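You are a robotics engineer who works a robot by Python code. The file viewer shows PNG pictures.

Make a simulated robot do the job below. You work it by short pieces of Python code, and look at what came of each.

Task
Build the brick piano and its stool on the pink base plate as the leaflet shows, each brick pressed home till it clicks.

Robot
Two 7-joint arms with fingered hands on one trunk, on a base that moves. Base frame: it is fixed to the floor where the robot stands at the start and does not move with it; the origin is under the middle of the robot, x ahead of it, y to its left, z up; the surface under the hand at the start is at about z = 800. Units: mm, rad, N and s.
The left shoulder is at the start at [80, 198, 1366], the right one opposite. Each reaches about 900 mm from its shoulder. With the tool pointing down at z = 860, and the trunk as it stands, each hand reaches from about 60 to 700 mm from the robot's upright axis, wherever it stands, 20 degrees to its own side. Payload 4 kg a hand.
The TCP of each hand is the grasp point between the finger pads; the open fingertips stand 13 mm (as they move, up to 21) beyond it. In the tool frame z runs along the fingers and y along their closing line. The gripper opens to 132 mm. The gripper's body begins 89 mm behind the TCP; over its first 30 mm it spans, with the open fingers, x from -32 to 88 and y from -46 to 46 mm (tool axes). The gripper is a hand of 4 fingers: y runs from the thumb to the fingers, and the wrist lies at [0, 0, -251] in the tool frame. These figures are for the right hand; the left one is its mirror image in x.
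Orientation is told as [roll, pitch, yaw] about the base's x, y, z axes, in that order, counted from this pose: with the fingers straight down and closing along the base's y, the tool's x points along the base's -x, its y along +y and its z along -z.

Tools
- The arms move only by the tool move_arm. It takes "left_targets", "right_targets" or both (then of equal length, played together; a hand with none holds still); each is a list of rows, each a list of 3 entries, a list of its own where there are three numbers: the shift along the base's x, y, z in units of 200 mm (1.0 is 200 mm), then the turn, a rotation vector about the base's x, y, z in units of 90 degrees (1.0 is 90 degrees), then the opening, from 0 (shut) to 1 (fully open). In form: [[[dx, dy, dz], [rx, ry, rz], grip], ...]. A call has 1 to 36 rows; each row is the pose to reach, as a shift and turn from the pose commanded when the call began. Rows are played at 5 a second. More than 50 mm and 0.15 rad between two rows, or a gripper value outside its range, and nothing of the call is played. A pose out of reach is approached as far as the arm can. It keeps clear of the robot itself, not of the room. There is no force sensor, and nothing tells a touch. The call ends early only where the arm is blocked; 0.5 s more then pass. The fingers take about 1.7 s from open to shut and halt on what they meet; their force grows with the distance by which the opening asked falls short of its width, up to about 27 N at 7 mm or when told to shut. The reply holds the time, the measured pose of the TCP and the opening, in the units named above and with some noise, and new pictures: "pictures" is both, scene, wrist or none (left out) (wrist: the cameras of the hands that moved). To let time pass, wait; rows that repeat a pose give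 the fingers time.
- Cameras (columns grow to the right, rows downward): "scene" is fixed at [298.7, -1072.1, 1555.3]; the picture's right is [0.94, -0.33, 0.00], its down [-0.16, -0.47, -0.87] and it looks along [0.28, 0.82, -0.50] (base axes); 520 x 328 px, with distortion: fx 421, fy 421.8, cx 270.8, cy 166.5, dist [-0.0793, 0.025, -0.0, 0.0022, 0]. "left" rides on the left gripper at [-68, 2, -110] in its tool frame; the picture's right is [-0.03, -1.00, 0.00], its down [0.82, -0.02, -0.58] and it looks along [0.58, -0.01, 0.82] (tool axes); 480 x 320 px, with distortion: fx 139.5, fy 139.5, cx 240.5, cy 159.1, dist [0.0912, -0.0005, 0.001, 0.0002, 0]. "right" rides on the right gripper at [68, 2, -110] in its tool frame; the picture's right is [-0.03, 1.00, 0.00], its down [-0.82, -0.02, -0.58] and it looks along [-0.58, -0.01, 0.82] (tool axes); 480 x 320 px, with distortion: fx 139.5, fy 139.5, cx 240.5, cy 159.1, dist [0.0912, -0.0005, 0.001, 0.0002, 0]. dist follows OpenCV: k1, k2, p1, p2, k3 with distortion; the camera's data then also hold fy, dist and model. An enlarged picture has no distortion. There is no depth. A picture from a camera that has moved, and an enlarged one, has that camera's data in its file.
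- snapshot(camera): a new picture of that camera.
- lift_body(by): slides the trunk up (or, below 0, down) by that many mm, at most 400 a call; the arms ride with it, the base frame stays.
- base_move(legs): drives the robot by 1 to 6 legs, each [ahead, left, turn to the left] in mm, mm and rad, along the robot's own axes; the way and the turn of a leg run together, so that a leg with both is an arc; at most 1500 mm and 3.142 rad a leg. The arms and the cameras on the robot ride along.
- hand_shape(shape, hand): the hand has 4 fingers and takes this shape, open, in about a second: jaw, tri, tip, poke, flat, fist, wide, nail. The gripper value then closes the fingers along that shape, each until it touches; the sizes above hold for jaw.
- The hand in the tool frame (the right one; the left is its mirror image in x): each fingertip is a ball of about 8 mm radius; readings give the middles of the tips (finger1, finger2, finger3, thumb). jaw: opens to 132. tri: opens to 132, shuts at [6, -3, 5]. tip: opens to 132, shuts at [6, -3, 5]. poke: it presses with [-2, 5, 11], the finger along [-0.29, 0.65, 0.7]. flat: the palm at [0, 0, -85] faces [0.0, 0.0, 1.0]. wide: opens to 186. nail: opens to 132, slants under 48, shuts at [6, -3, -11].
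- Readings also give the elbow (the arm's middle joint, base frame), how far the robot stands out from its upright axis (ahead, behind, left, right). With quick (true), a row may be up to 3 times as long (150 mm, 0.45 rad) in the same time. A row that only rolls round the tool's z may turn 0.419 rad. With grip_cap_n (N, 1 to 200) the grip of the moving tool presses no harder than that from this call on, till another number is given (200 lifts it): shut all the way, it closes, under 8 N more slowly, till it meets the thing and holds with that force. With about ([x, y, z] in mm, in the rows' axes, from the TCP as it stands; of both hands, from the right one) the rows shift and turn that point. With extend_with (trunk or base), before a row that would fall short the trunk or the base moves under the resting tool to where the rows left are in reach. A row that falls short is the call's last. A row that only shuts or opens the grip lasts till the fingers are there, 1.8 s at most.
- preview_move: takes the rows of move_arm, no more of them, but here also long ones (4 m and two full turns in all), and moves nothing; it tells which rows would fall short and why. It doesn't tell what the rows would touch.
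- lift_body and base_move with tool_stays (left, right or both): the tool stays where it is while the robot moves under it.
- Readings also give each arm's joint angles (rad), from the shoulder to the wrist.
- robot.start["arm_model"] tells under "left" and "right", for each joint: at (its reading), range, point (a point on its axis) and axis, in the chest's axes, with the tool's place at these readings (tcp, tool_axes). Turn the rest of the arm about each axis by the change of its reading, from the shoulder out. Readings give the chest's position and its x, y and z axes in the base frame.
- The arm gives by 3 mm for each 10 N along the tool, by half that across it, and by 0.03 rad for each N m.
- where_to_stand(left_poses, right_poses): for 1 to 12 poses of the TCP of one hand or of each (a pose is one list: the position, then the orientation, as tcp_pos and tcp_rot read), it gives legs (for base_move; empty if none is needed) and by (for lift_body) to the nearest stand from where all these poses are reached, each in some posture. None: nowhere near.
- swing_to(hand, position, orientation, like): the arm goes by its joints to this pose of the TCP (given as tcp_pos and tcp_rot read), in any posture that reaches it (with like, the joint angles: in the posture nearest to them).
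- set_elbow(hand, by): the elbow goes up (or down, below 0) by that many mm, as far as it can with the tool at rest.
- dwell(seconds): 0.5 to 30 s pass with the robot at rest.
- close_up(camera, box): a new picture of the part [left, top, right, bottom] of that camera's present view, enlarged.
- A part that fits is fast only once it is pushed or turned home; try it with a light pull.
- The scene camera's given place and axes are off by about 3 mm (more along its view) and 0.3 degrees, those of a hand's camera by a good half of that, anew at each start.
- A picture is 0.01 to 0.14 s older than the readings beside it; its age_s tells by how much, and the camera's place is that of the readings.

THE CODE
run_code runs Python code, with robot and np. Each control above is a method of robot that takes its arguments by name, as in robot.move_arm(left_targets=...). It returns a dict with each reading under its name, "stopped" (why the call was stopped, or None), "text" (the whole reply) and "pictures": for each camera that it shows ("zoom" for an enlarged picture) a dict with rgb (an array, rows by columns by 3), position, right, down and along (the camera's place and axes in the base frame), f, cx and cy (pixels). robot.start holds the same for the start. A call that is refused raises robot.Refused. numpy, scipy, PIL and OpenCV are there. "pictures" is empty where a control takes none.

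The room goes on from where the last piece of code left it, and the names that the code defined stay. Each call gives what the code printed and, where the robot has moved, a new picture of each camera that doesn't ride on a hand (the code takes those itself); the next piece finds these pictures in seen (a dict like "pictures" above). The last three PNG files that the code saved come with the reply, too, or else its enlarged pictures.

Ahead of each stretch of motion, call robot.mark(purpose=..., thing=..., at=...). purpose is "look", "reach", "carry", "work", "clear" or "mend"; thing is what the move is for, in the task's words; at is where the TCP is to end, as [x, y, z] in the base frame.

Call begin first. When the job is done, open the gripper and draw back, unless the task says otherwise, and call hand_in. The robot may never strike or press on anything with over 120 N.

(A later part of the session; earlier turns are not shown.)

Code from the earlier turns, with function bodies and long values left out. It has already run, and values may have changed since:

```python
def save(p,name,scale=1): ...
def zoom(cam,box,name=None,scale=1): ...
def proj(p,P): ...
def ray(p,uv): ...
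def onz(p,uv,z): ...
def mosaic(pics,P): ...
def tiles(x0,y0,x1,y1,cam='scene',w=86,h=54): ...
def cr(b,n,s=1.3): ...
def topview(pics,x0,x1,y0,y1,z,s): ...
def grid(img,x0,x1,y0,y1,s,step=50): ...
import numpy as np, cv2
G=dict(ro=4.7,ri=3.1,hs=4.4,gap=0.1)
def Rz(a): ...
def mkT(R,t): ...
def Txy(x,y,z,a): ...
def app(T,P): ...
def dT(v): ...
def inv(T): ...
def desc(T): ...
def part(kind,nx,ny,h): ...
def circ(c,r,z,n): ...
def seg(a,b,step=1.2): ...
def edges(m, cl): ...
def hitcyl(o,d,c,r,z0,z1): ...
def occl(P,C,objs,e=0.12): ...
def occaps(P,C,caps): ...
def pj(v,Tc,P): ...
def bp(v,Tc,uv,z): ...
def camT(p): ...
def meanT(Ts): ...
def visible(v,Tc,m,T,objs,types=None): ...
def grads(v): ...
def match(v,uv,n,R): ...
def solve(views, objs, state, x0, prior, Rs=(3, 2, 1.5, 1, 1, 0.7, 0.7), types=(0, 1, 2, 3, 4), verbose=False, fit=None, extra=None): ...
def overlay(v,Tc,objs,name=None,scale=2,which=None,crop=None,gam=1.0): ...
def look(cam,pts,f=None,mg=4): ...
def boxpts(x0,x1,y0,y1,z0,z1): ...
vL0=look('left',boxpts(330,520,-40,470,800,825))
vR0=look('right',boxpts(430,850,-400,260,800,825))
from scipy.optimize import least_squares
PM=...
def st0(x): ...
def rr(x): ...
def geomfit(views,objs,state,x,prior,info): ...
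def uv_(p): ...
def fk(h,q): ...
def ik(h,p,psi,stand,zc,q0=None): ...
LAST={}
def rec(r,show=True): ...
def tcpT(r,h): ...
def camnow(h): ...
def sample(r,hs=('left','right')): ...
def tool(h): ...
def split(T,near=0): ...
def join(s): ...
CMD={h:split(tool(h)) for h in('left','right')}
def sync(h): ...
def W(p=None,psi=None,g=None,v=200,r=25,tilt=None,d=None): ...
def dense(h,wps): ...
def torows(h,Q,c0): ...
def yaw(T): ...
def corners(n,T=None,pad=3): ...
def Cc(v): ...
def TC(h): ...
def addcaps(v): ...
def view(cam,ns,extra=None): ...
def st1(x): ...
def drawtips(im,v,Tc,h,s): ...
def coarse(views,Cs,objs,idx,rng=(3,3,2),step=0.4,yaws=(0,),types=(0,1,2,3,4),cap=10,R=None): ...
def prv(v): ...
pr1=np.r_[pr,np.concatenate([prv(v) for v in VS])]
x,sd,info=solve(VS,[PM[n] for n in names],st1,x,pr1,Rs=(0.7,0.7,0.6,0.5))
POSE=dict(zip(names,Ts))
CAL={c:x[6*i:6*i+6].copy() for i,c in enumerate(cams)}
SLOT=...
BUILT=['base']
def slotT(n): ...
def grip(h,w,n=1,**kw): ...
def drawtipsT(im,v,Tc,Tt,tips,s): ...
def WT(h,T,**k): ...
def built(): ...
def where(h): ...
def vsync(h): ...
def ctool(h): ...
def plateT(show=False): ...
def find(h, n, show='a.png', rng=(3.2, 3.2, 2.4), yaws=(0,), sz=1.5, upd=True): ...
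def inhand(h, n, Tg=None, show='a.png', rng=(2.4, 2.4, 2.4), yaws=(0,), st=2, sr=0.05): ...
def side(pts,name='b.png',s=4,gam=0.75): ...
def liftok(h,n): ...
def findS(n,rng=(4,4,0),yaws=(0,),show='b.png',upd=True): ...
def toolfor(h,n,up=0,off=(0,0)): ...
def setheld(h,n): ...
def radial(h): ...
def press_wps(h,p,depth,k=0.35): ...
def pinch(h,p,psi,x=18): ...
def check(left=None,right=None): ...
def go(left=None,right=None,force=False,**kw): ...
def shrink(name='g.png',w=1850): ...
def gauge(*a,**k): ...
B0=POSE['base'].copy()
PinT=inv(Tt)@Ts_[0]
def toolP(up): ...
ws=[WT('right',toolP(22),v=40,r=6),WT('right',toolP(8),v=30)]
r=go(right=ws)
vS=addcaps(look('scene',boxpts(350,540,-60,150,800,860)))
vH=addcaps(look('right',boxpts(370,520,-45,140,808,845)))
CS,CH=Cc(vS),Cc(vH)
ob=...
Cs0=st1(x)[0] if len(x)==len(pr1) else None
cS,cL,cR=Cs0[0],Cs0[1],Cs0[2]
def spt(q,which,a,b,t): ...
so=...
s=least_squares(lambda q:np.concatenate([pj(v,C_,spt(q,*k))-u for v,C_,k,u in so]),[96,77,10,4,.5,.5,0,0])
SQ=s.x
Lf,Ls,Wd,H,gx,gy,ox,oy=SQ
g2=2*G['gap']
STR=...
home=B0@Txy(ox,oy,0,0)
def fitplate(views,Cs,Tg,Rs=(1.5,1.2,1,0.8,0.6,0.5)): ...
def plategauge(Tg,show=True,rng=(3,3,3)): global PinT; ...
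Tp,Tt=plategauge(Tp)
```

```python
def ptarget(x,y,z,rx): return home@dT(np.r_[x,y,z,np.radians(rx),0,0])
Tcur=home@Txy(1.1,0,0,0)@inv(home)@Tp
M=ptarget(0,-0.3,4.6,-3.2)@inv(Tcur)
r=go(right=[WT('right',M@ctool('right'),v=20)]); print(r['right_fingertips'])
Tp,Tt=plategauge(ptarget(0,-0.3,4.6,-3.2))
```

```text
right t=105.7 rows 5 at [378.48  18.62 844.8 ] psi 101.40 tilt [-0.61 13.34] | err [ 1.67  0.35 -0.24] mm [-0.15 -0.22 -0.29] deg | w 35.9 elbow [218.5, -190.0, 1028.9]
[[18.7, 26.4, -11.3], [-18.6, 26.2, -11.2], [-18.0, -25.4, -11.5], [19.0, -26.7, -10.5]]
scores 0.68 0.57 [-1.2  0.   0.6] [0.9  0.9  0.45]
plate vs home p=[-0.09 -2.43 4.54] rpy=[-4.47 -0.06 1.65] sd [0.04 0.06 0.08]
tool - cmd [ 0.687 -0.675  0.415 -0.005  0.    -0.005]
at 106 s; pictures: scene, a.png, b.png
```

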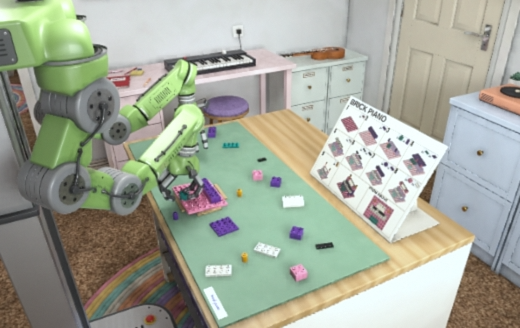

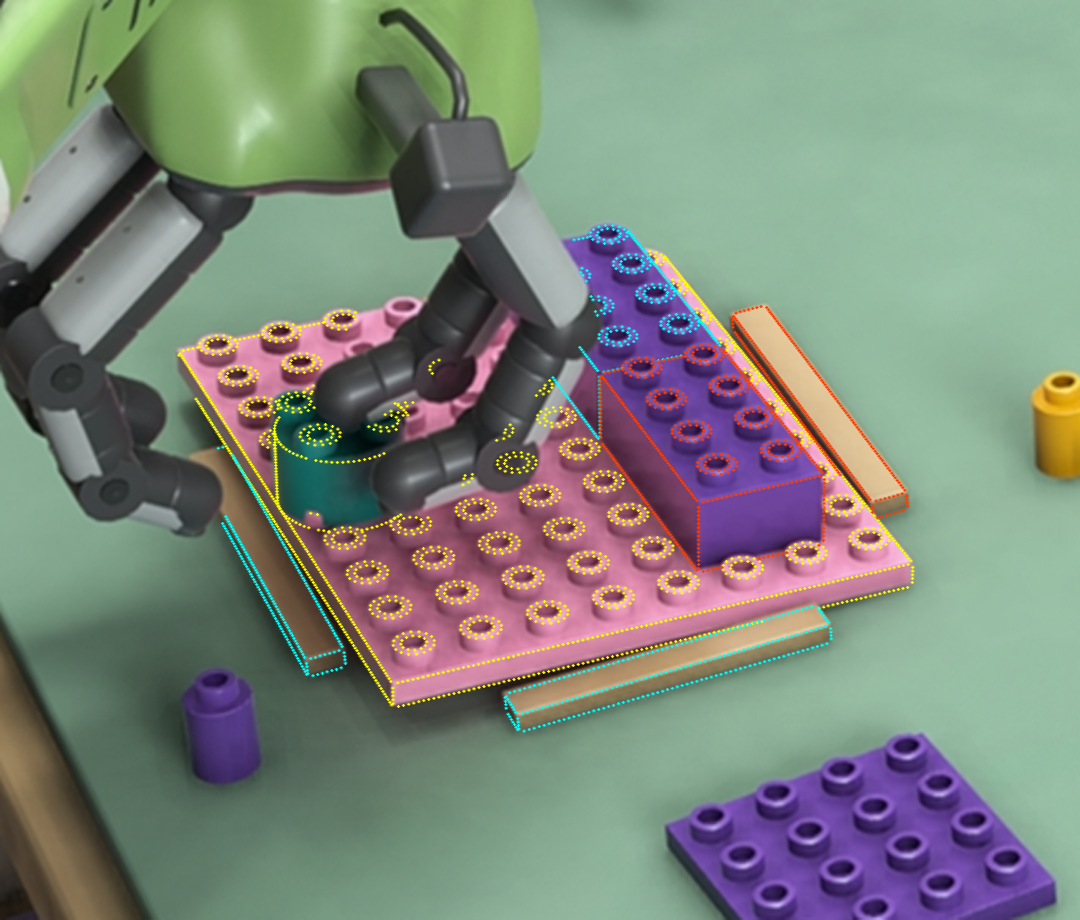

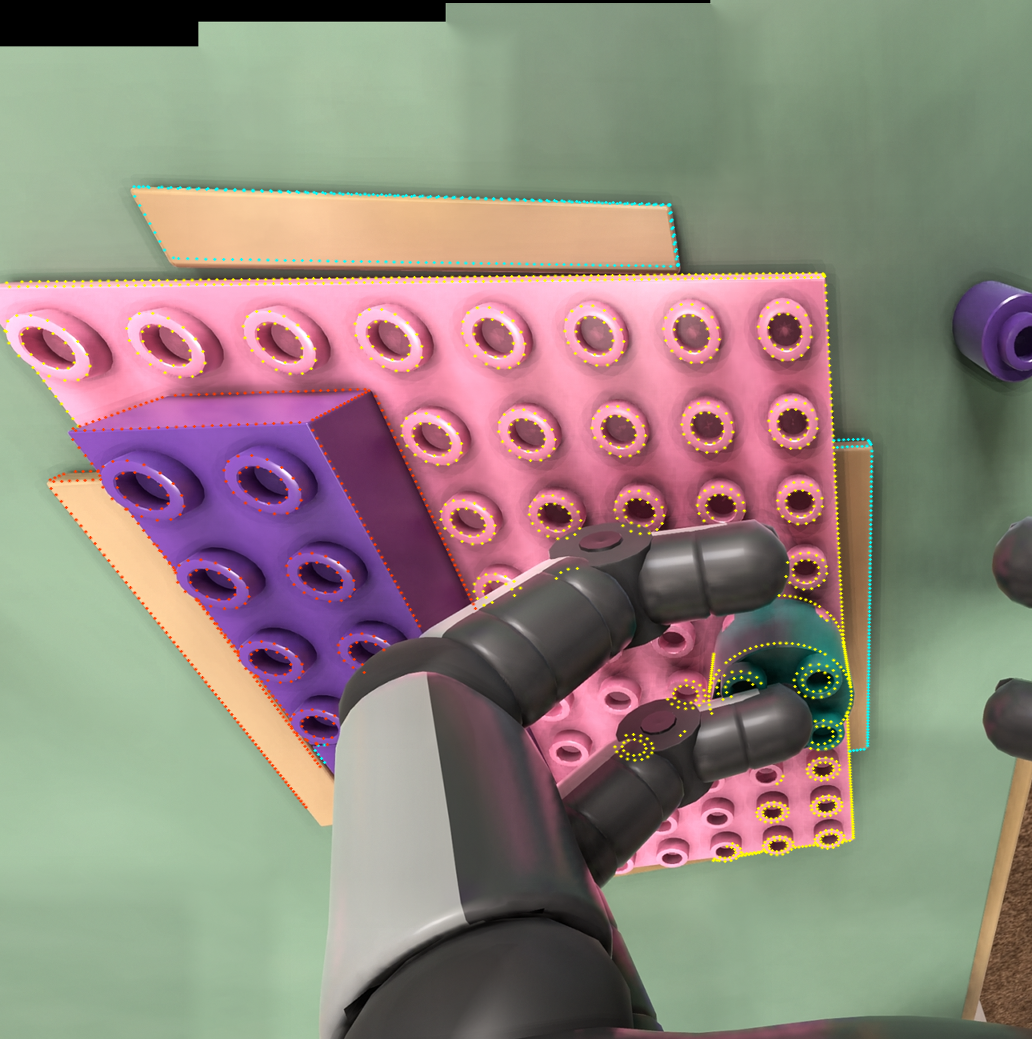

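```python
c0=ctool('right')
T1=ptarget(0,0.4,4.4,-4.3)@Txy(0,0,0,np.radians(-0.4))@inv(Tp)@c0; T2=ptarget(0,0.2,-0.6,0)@Txy(0,0,0,np.radians(-0.4))@inv(Tp)@c0
r=go(right=[WT('right',T1,v=8,r=0),WT('right',T2,v=12)]); print(r['right_fingertips'])
Tp,Tt=plategauge(ptarget(0,0,0.5,0),rng=(1.8,1.8,1.8))
print('tips in rnd frame',app(inv(Tp@Txy(*SLOT['rnd'],0))@Tt,LAST['right_fingertips']).round(1))
```

```text
right t=107.6 rows 7 at [376.87  22.18 834.78] psi 99.61 tilt [0.58 9.16] | err [0.85 1.55 0.59] mm [-0.1   0.02 -0.12] deg | w 36.3 elbow [209.3, -199.6, 1008.7]
[[18.7, 26.4, -11.3], [-18.6, 26.2, -11.2], [-18.0, -25.4, -11.5], [19.0, -26.7, -10.5]]
scores 0.73 0.66 [0.6 1.2 0. ] [0.45 1.8  0.  ]
plate vs home p=[-0.89 0.48 -0.11] rpy=[-0.10 0.05 0.58] sd [0.03 0.05 0.07]
tool - cmd [ 0.421 -0.664  0.831 -0.004  0.004 -0.002]
tips in rnd frame [[ 40.  -50.4  35.3]
 [  2.7 -50.7  36.4]
 [  2.4   0.3  28.6]
 [ 39.3   1.9  26.1]]
at 108 s; pictures: scene, a.png, b.png
```

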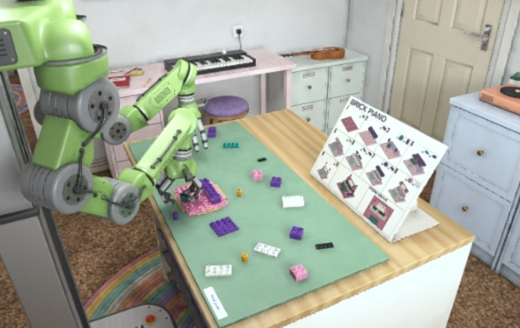

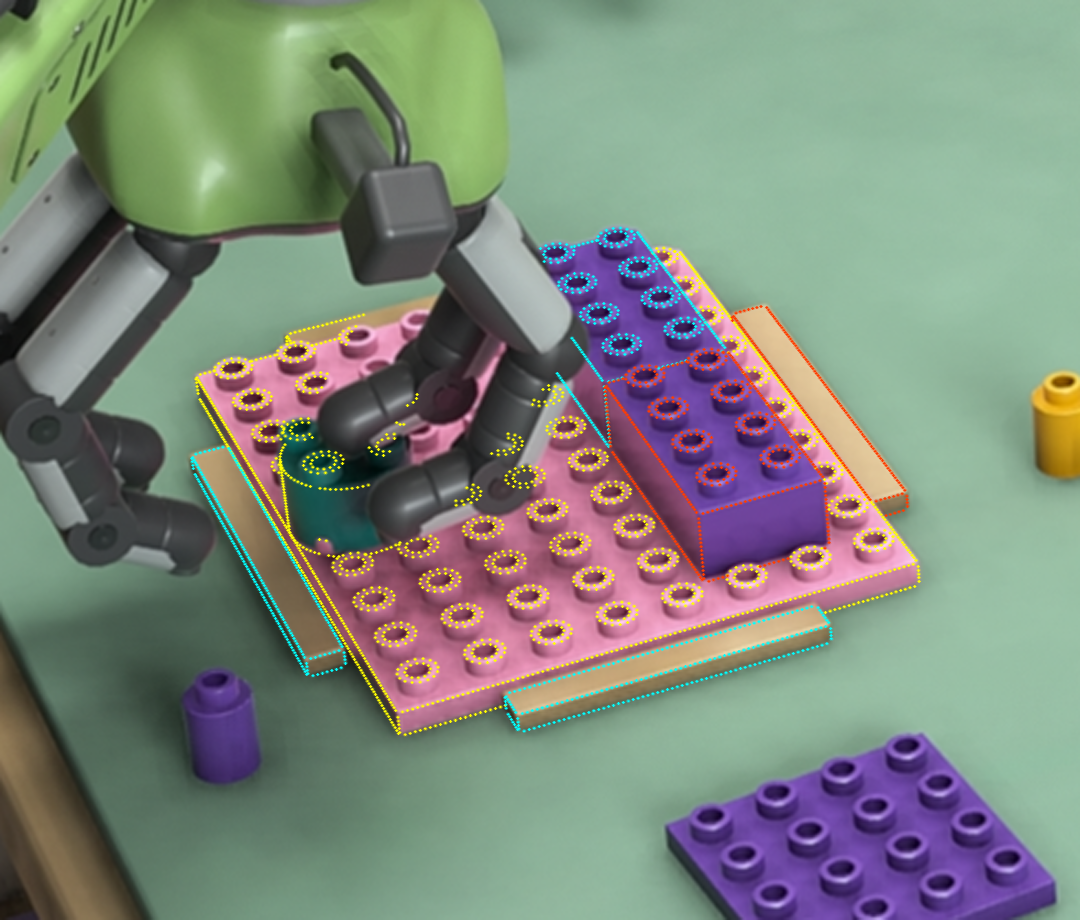

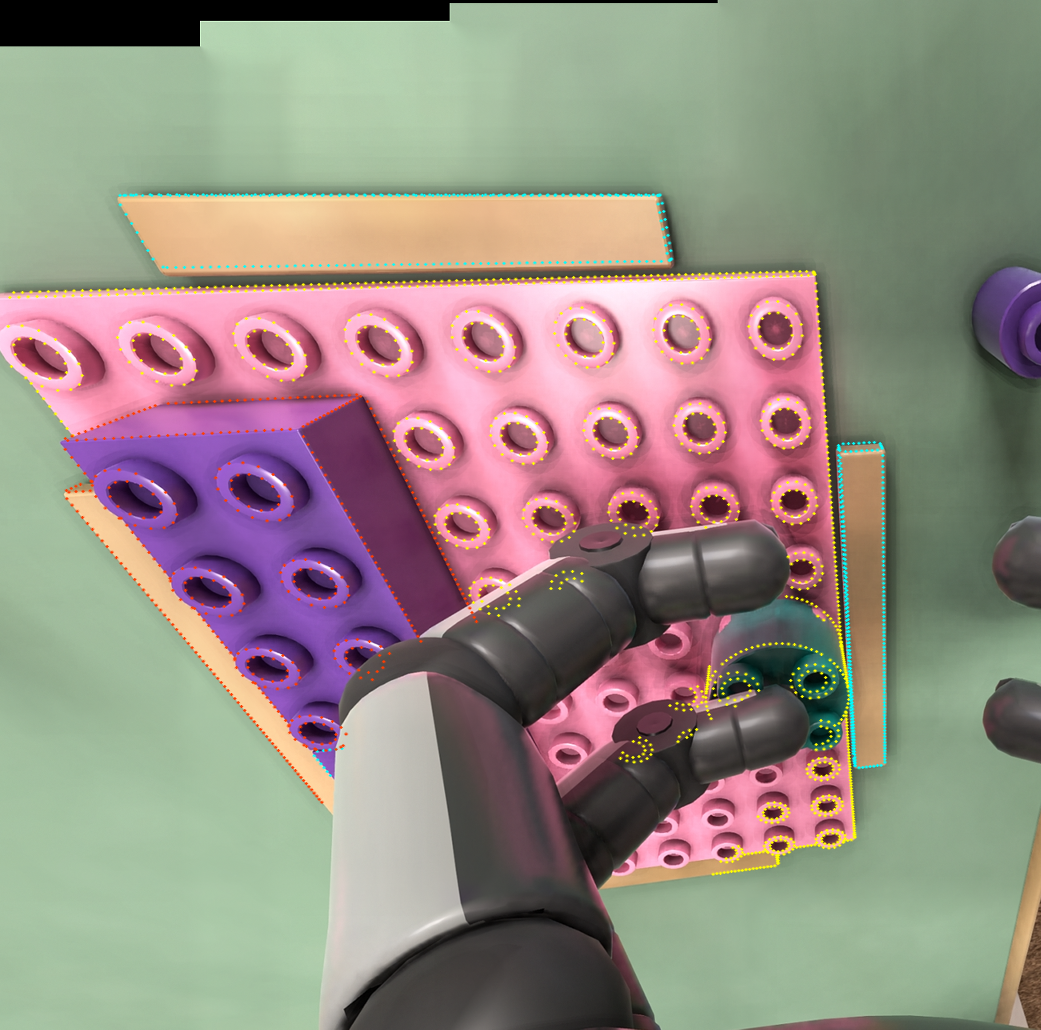

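```python
Rb=home[:3,:3]
r=go(right=[W(d=Rb@[0,6.5,0],v=10)]); print(r['right_fingertips'])
Tp,Tt=plategauge(Tp,rng=(1.8,1.8,1.8))
print('tips in rnd frame',app(inv(Tp@Txy(*SLOT['rnd'],0))@Tt,LAST['right_fingertips']).round(1))
```

```text
right t=108.9 rows 4 at [381.44  22.73 834.6 ] psi 99.65 tilt [0.45 8.88] | err [-1.02  1.18  0.41] mm [-0.23 -0.27 -0.09] deg | w 35.0 elbow [211.3, -197.9, 1014.9]
[[18.7, 26.4, -11.3], [-18.6, 26.2, -11.2], [-18.4, -23.6, -10.8], [19.0, -26.7, -10.5]]
scores 0.76 0.63 [0.  1.2 0. ] [-0.45  0.    0.45]
plate vs home p=[-2.20 1.30 -0.84] rpy=[0.11 0.07 0.05] sd [0.04 0.05 0.07]
tool - cmd [-0.566  0.888 -0.368 -0.005 -0.003  0.   ]
tips in rnd frame [[ 40.5 -45.1  35.1]
 [  3.2 -45.8  36.1]
 [  2.    3.4  28. ]
 [ 39.3   7.3  26.1]]
at 109 s; pictures: scene, a.png, b.png
```

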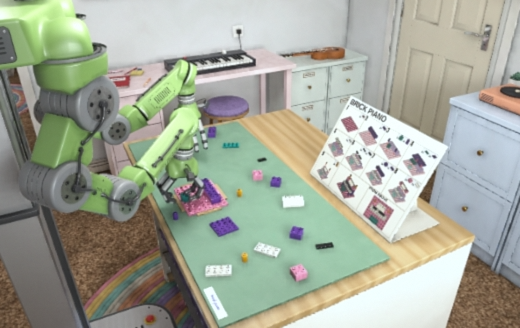

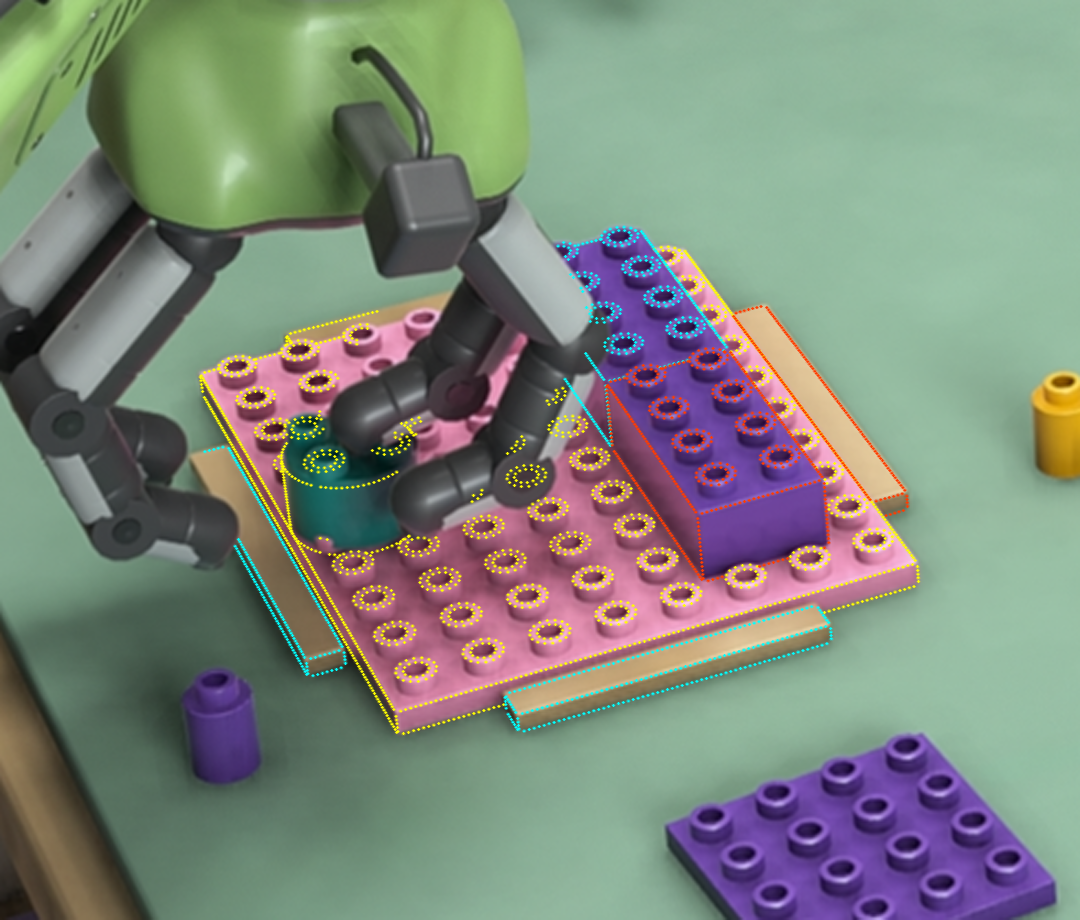

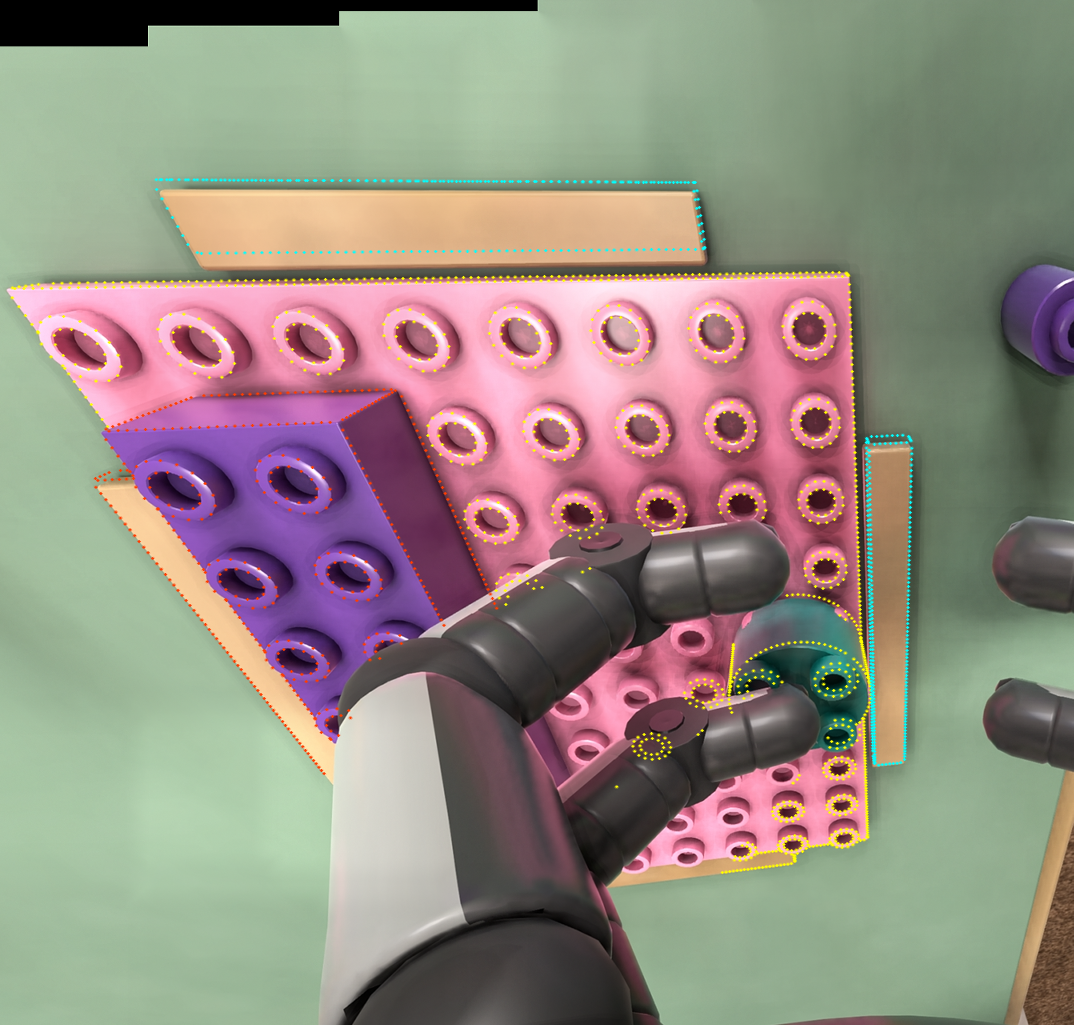

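```python
r=go(right=[W(d=Rb@[0,19,0.5],v=12)]); print(r['right_fingertips'])
Tp,Tt=plategauge(home@Txy(-0.9,1.3,0,0),rng=(1.2,1.2,1.2))
print('tips in rnd frame',app(inv(Tp@Txy(*SLOT['rnd'],0))@Tt,LAST['right_fingertips']).round(1))
```

```text
right t=111.1 rows 8 at [401.67  26.18 836.56] psi 99.55 tilt [0.52 8.66] | err [0.4  1.92 1.87] mm [-0.16 -0.49 -0.18] deg | w 37.5 elbow [222.2, -187.4, 1015.6]
[[18.7, 26.4, -11.3], [-18.6, 26.2, -11.2], [-17.5, -28.2, -10.3], [19.0, -26.7, -10.5]]
scores 0.65 0.67 [ 0.   0.6 -0.6] [-1.35  1.35  1.35]
plate vs home p=[-0.91 1.07 -0.40] rpy=[-0.03 0.05 -0.01] sd [0.03 0.06 0.07]
tool - cmd [ 1.73  -0.129  0.838 -0.003 -0.004 -0.004]
tips in rnd frame [[ 40.6 -23.9  36. ]
 [  3.3 -24.5  37.2]
 [  3.   29.2  28. ]
 [ 39.5  28.5  27.3]]
at 112 s; pictures: scene, a.png, b.png
```

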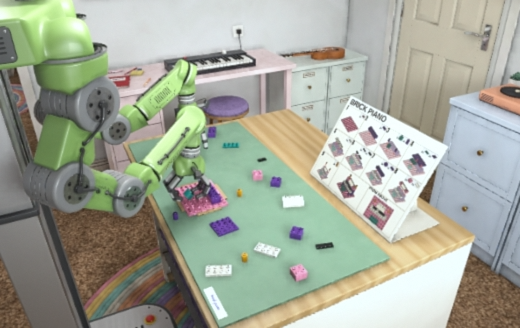

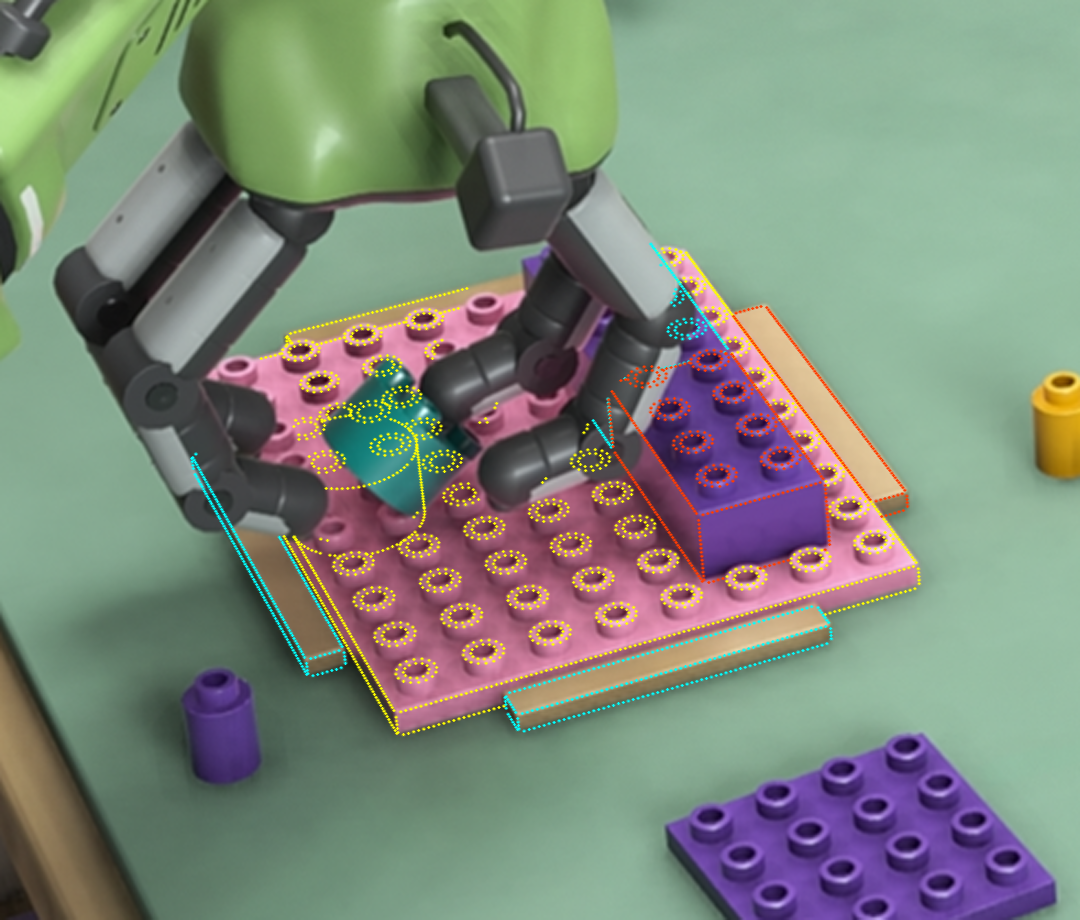

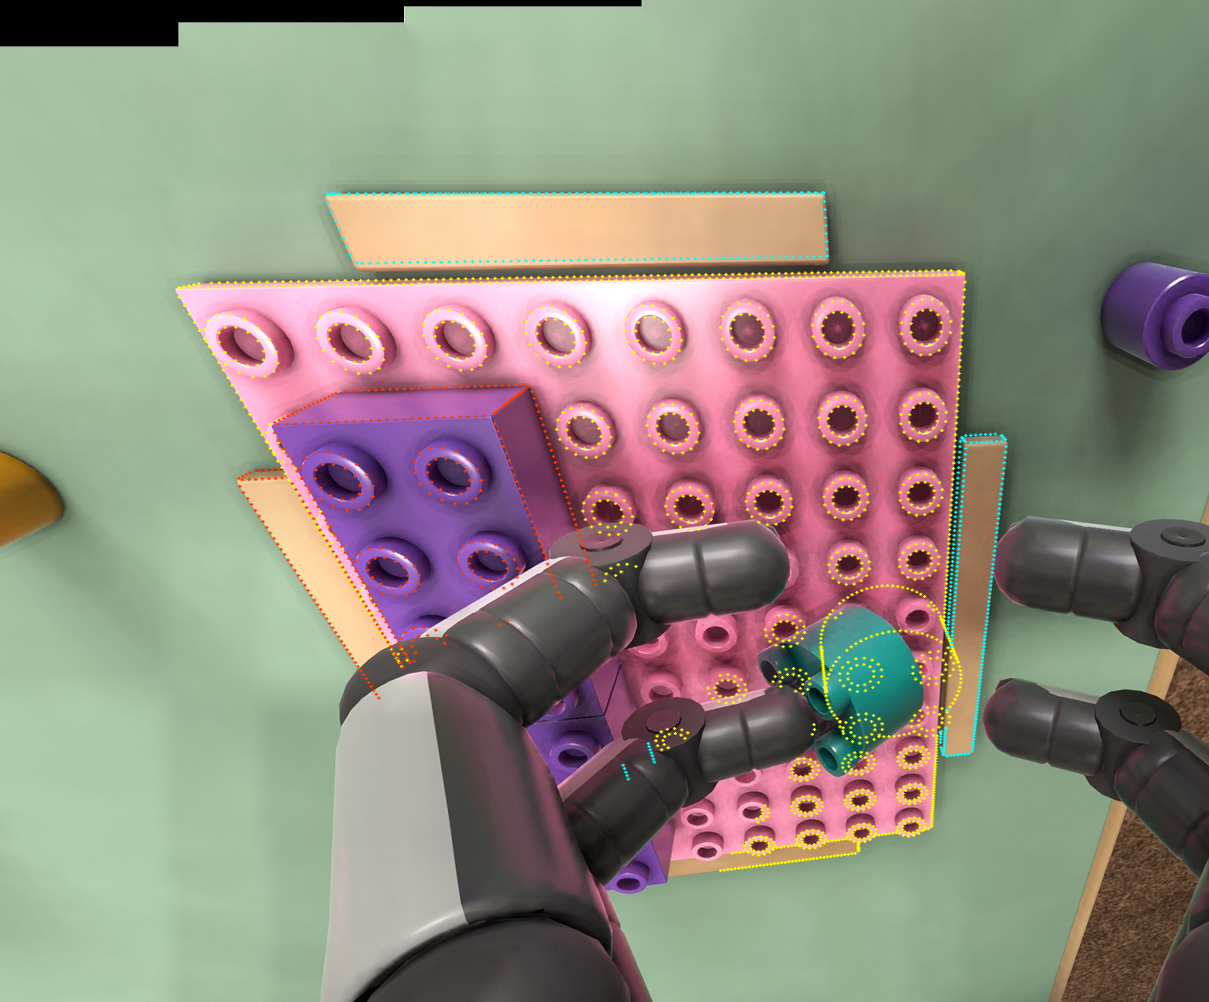

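```python
BUILT.remove('rnd'); POSE['base']=home@Txy(-0.7,1.1,0,0); Rb=POSE['base'][:3,:3]
c=app(POSE['base'],[0,-32,25])
vS=addcaps(look('scene',boxpts(-35,35,-35,35,-25,25)+c)); vH=addcaps(look('right',boxpts(-35,35,-30,30,-20,20)+c)); CS=Cc(vS); CH=Tt@TC('right')@dT(CAL['right'])
vS['caps']=[];vH['caps']=[]
best=[]
for a in range(35,75,8):
  for b in (-12,0,12):
    Tg=Txy(*app(POSE['base'],[0,-33,25]),0)@mkT(Rb,[0,0,0])@dT(np.r_[0,0,0,-np.radians(a),0,0])@dT(np.r_[0,0,0,0,np.radians(b),0])@Txy(0,0,-10,0)
    s,d,_=coarse([vS,vH],[CS,CH],[(PM['rnd'],Tg)],[0],rng=(6,6,6),step=1.0); best.append((s,a,b,Txy(*d,0)@Tg))
best.sort(key=lambda b:-b[0]); print([(round(b[0],2),b[1],b[2]) for b in best[:5]]); Tg=best[0][3]
f=lambda x:([CS,CH],[Tg@dT(x)])
x_,sd,info=solve([vS,vH],[PM['rnd']],f,np.zeros(6),[4,4,4,.2,.2,.2],Rs=(3,2.5,2,1.5,1,1,0.7,0.5),verbose=True); Tr=f(x_)[1][0]
print(desc(inv(POSE['base'])@Tr)); print('tips in rnd',app(inv(Tr)@Tt,LAST['right_fingertips']).round(1))
overlay(vS,CS,[(PM['rnd'],Tr)],'a.png',7,gam=0.6); overlay(vH,CH,[(PM['rnd'],Tr)],'b.png',2.2,gam=0.6);
```

```text
[(np.float64(0.83), 51, 0), (np.float64(0.73), 59, 0), (np.float64(0.7), 59, -12), (np.float64(0.68), 67, 0), (np.float64(0.68), 43, 0)]
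 view 0 obj 0 n 148 / 239 med 0.56 px (0.29 mm)
 view 1 obj 0 n 202 / 242 med 0.63 px (0.11 mm)
p=[0.73 -44.10 17.77] rpy=[-50.96 3.85 3.88]
tips in rnd [[ 36.  -39.9  -6.7]
 [ -1.3 -37.7  -6.1]
 [  2.6   3.   29.9]
 [ 39.   -0.3  28.4]]
at 112 s; pictures: a.png, b.png
```

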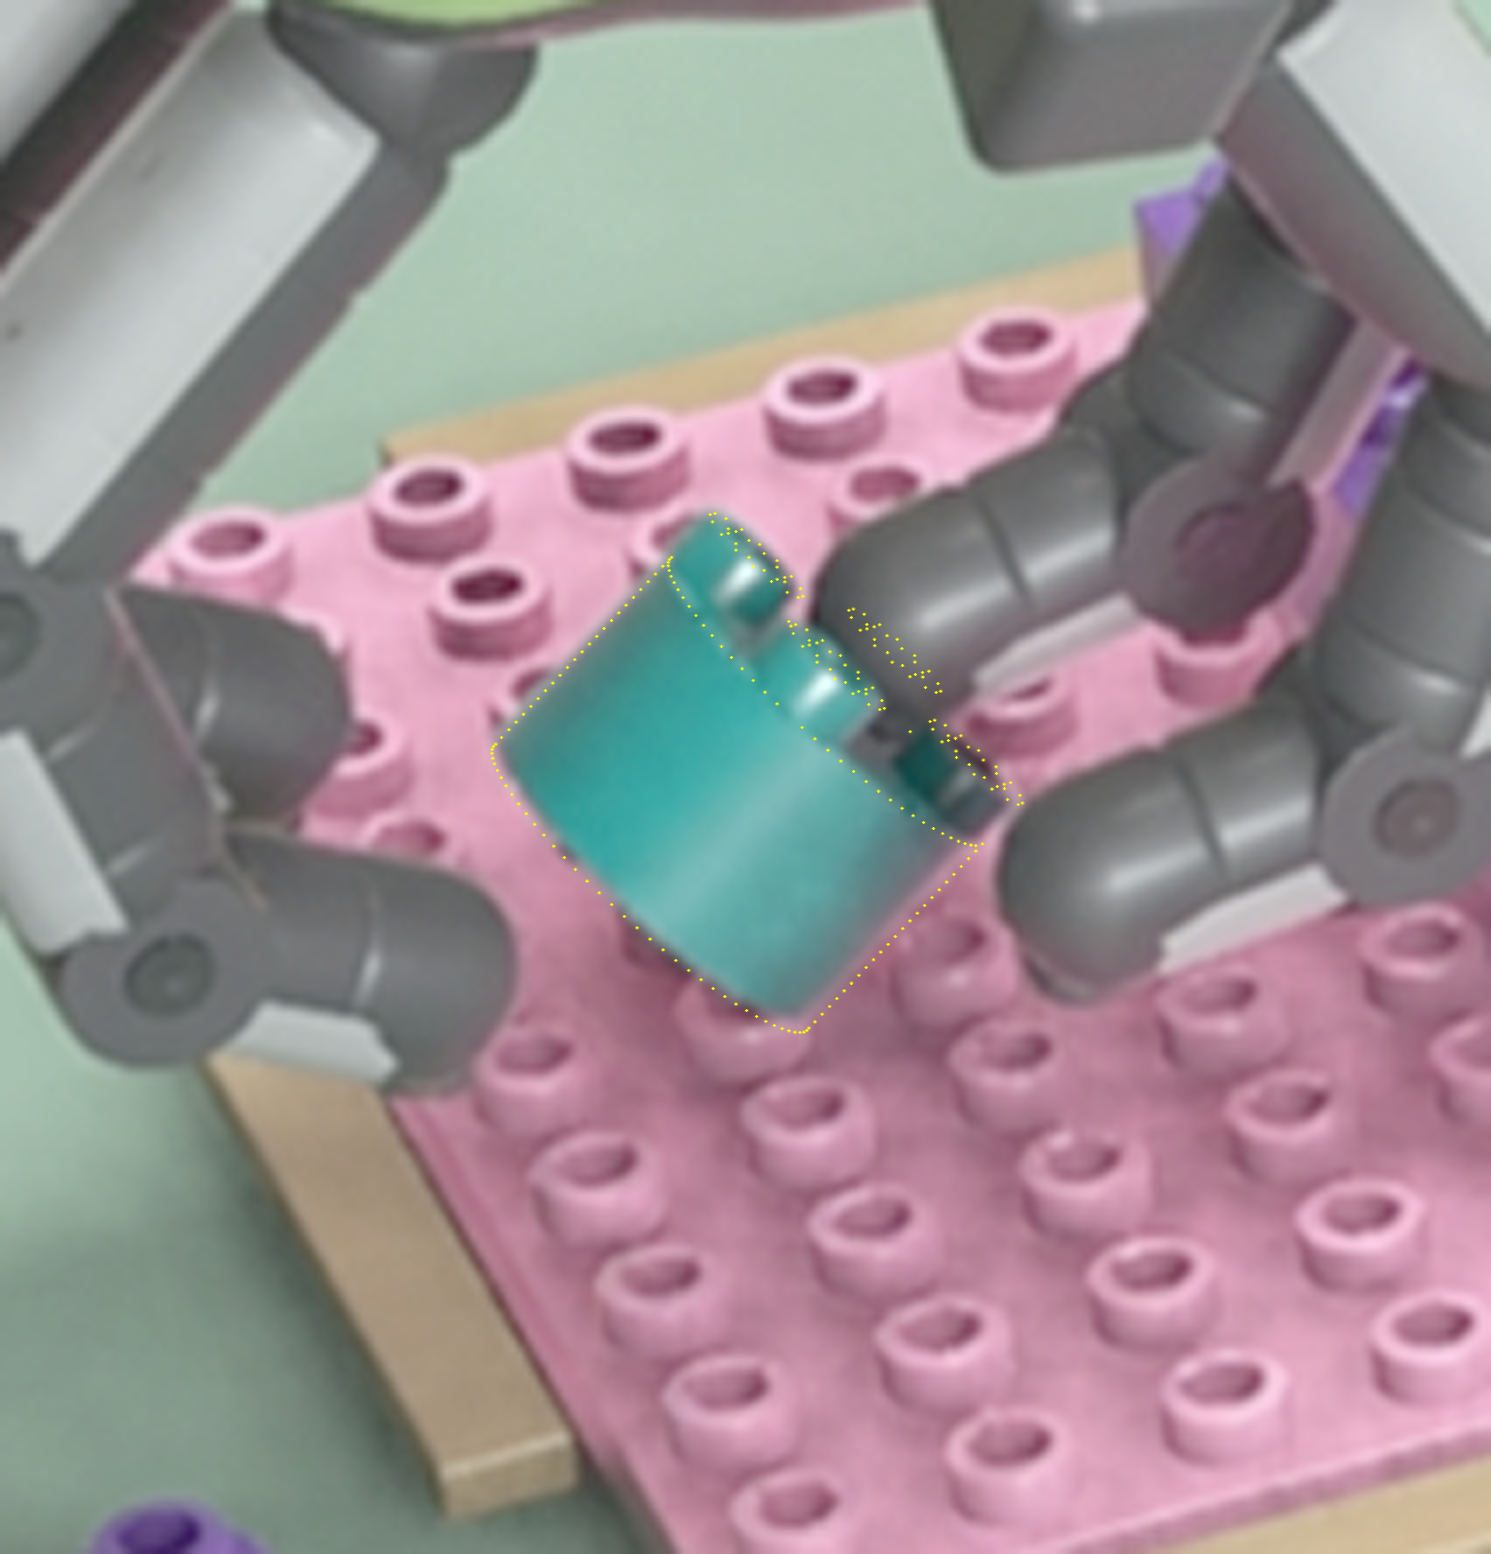

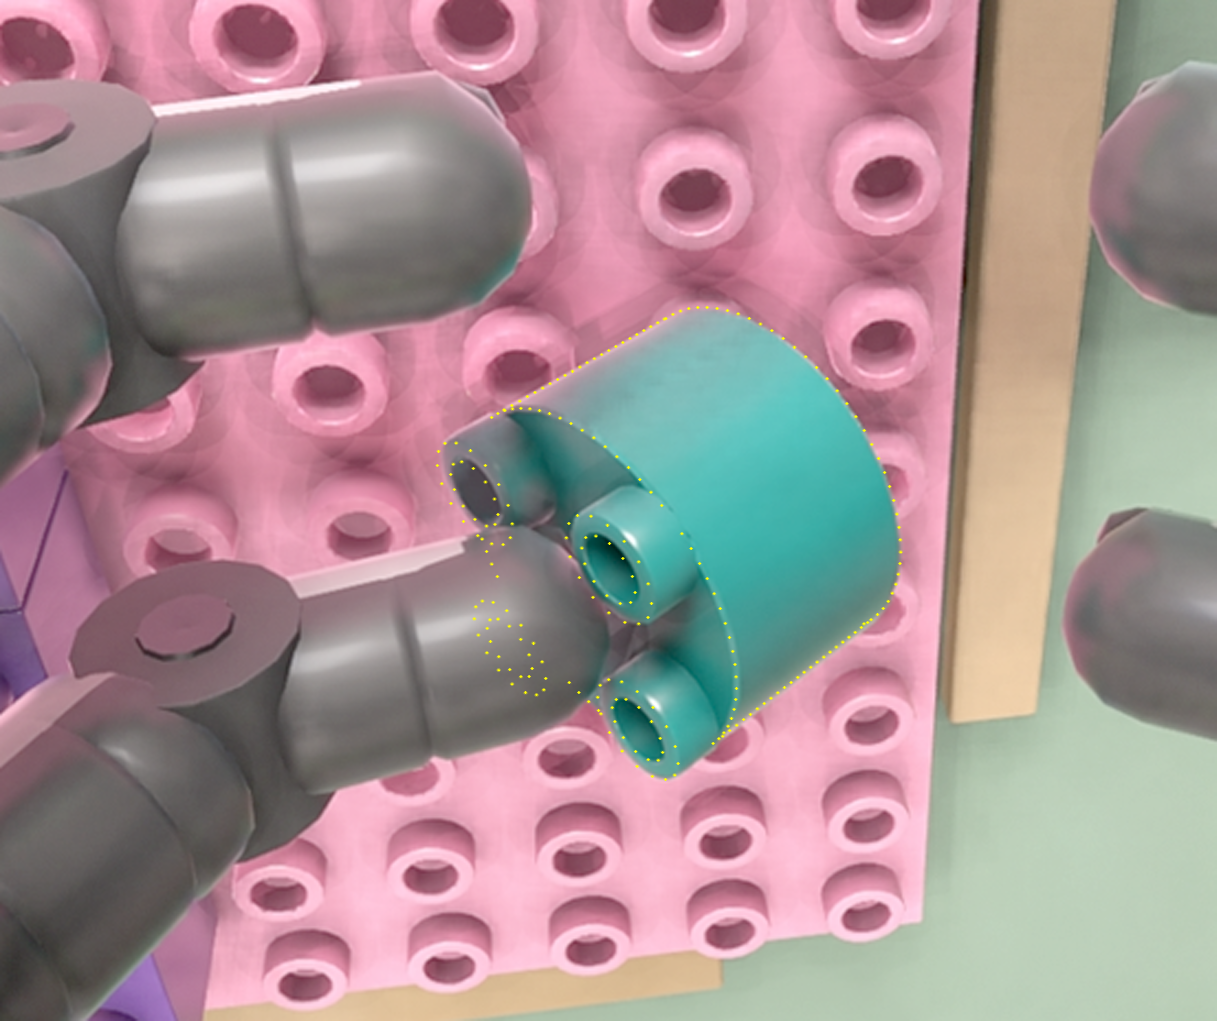

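```python
import inspect
from PIL import Image
r=robot.snapshot(camera='scene'); 
S=r['pictures']['scene']
print(r['text'][:1500])
r2=robot.snapshot(camera='right')
Image.fromarray(r2['pictures']['right']['rgb']).resize((1440,960),Image.LANCZOS).save('r.png')
Image.fromarray(S['rgb']).resize((1560,984),Image.LANCZOS).save('s.png')
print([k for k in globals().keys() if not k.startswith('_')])
```

```text
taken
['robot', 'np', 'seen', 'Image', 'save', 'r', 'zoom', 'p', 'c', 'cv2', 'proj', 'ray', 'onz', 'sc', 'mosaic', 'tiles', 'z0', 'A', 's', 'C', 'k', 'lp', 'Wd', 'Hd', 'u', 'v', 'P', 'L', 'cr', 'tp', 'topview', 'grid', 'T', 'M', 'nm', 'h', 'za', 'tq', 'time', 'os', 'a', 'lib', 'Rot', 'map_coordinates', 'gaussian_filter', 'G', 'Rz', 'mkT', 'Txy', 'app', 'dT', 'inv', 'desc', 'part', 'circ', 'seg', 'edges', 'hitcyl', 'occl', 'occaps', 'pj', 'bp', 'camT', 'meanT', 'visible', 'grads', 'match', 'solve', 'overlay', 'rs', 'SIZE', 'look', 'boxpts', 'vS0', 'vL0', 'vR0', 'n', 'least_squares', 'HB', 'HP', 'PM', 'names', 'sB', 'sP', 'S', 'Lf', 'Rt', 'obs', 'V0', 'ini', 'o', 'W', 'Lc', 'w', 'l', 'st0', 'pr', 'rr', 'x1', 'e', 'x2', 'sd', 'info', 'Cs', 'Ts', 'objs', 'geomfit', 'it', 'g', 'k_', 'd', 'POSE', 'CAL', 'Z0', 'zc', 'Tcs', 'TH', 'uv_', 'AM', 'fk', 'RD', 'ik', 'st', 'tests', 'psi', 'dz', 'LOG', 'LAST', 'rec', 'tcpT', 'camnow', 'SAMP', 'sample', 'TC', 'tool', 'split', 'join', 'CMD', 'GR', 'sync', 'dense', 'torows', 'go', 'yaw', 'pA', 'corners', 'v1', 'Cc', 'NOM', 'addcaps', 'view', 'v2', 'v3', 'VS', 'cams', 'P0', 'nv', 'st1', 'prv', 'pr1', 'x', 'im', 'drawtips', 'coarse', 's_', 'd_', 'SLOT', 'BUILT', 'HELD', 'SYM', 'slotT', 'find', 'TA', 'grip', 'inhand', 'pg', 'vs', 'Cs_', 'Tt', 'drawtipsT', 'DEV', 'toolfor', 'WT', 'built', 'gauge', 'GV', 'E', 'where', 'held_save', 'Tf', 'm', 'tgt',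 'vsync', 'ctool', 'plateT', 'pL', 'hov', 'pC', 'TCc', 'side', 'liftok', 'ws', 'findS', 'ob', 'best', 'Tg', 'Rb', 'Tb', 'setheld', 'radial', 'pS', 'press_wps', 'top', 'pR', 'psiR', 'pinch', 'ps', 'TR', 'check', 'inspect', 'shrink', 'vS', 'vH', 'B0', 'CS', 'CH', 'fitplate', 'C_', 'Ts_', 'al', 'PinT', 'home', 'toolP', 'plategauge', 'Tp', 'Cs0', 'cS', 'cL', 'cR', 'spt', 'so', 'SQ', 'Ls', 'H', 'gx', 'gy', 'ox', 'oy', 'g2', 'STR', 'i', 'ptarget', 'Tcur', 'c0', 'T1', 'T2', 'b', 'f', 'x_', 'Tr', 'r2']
at 112 s; pictures: r.png, s.png
```

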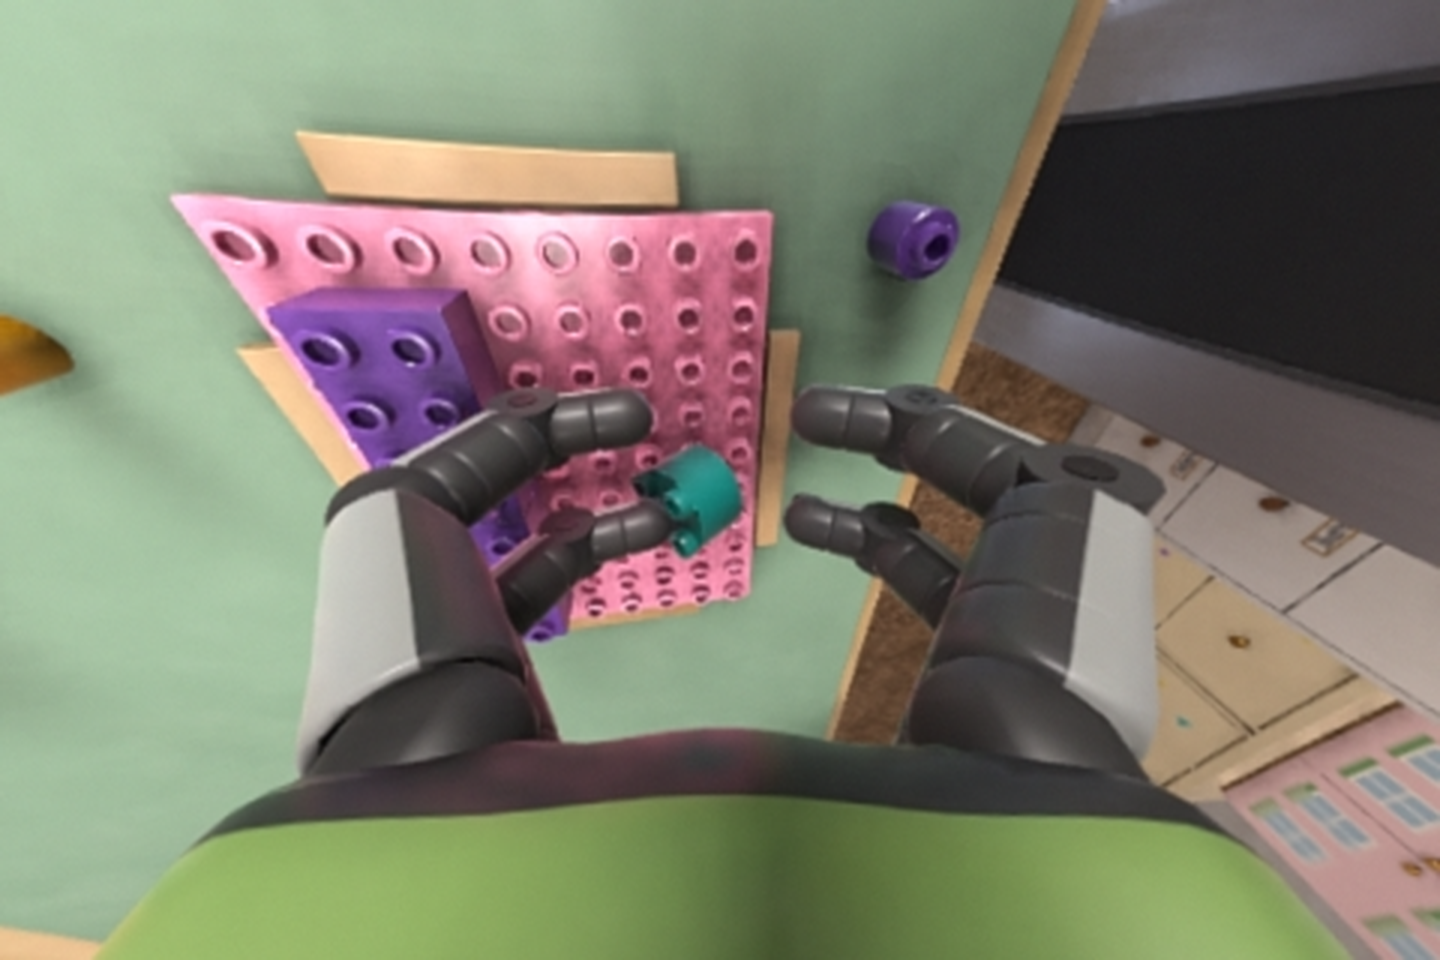

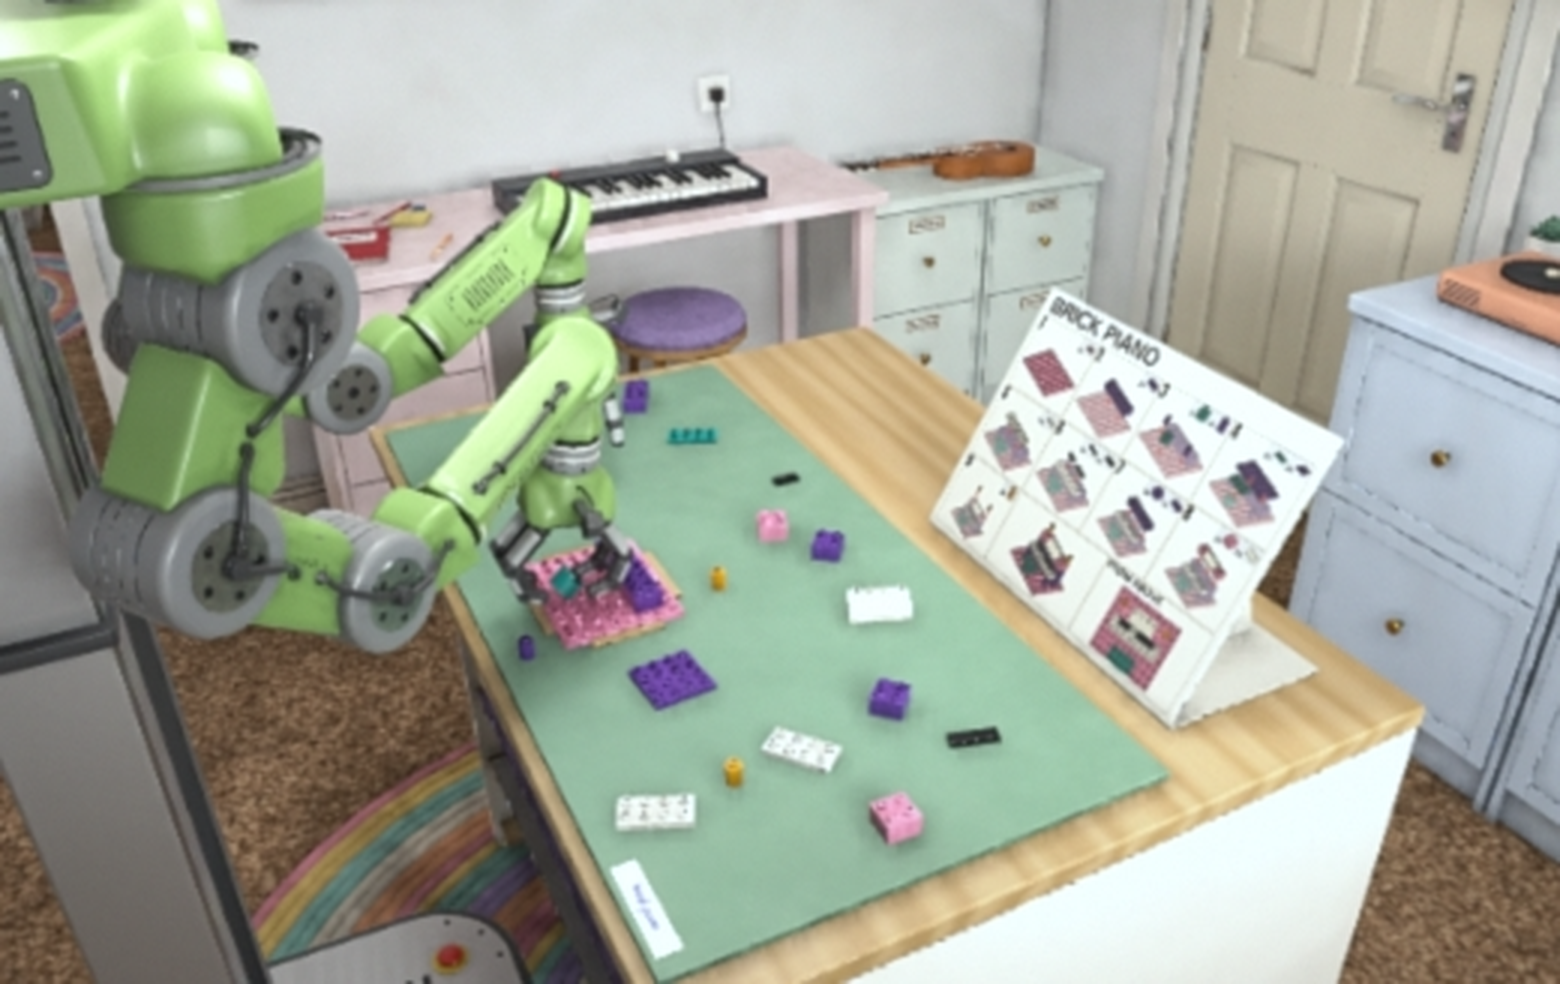

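```python
v=look('right',boxpts(375,440,10,80,810,850))
im=Image.fromarray((255*(v['rgb']/255)**0.65).astype(np.uint8)); print(im.size); im.resize((im.size[0]*2,im.size[1]*2),Image.LANCZOS).save('a.png')
_=side(boxpts(350,470,0,90,808,870),'b.png')
```

```text
(509, 499)
at 112 s; pictures: a.png, b.png
```

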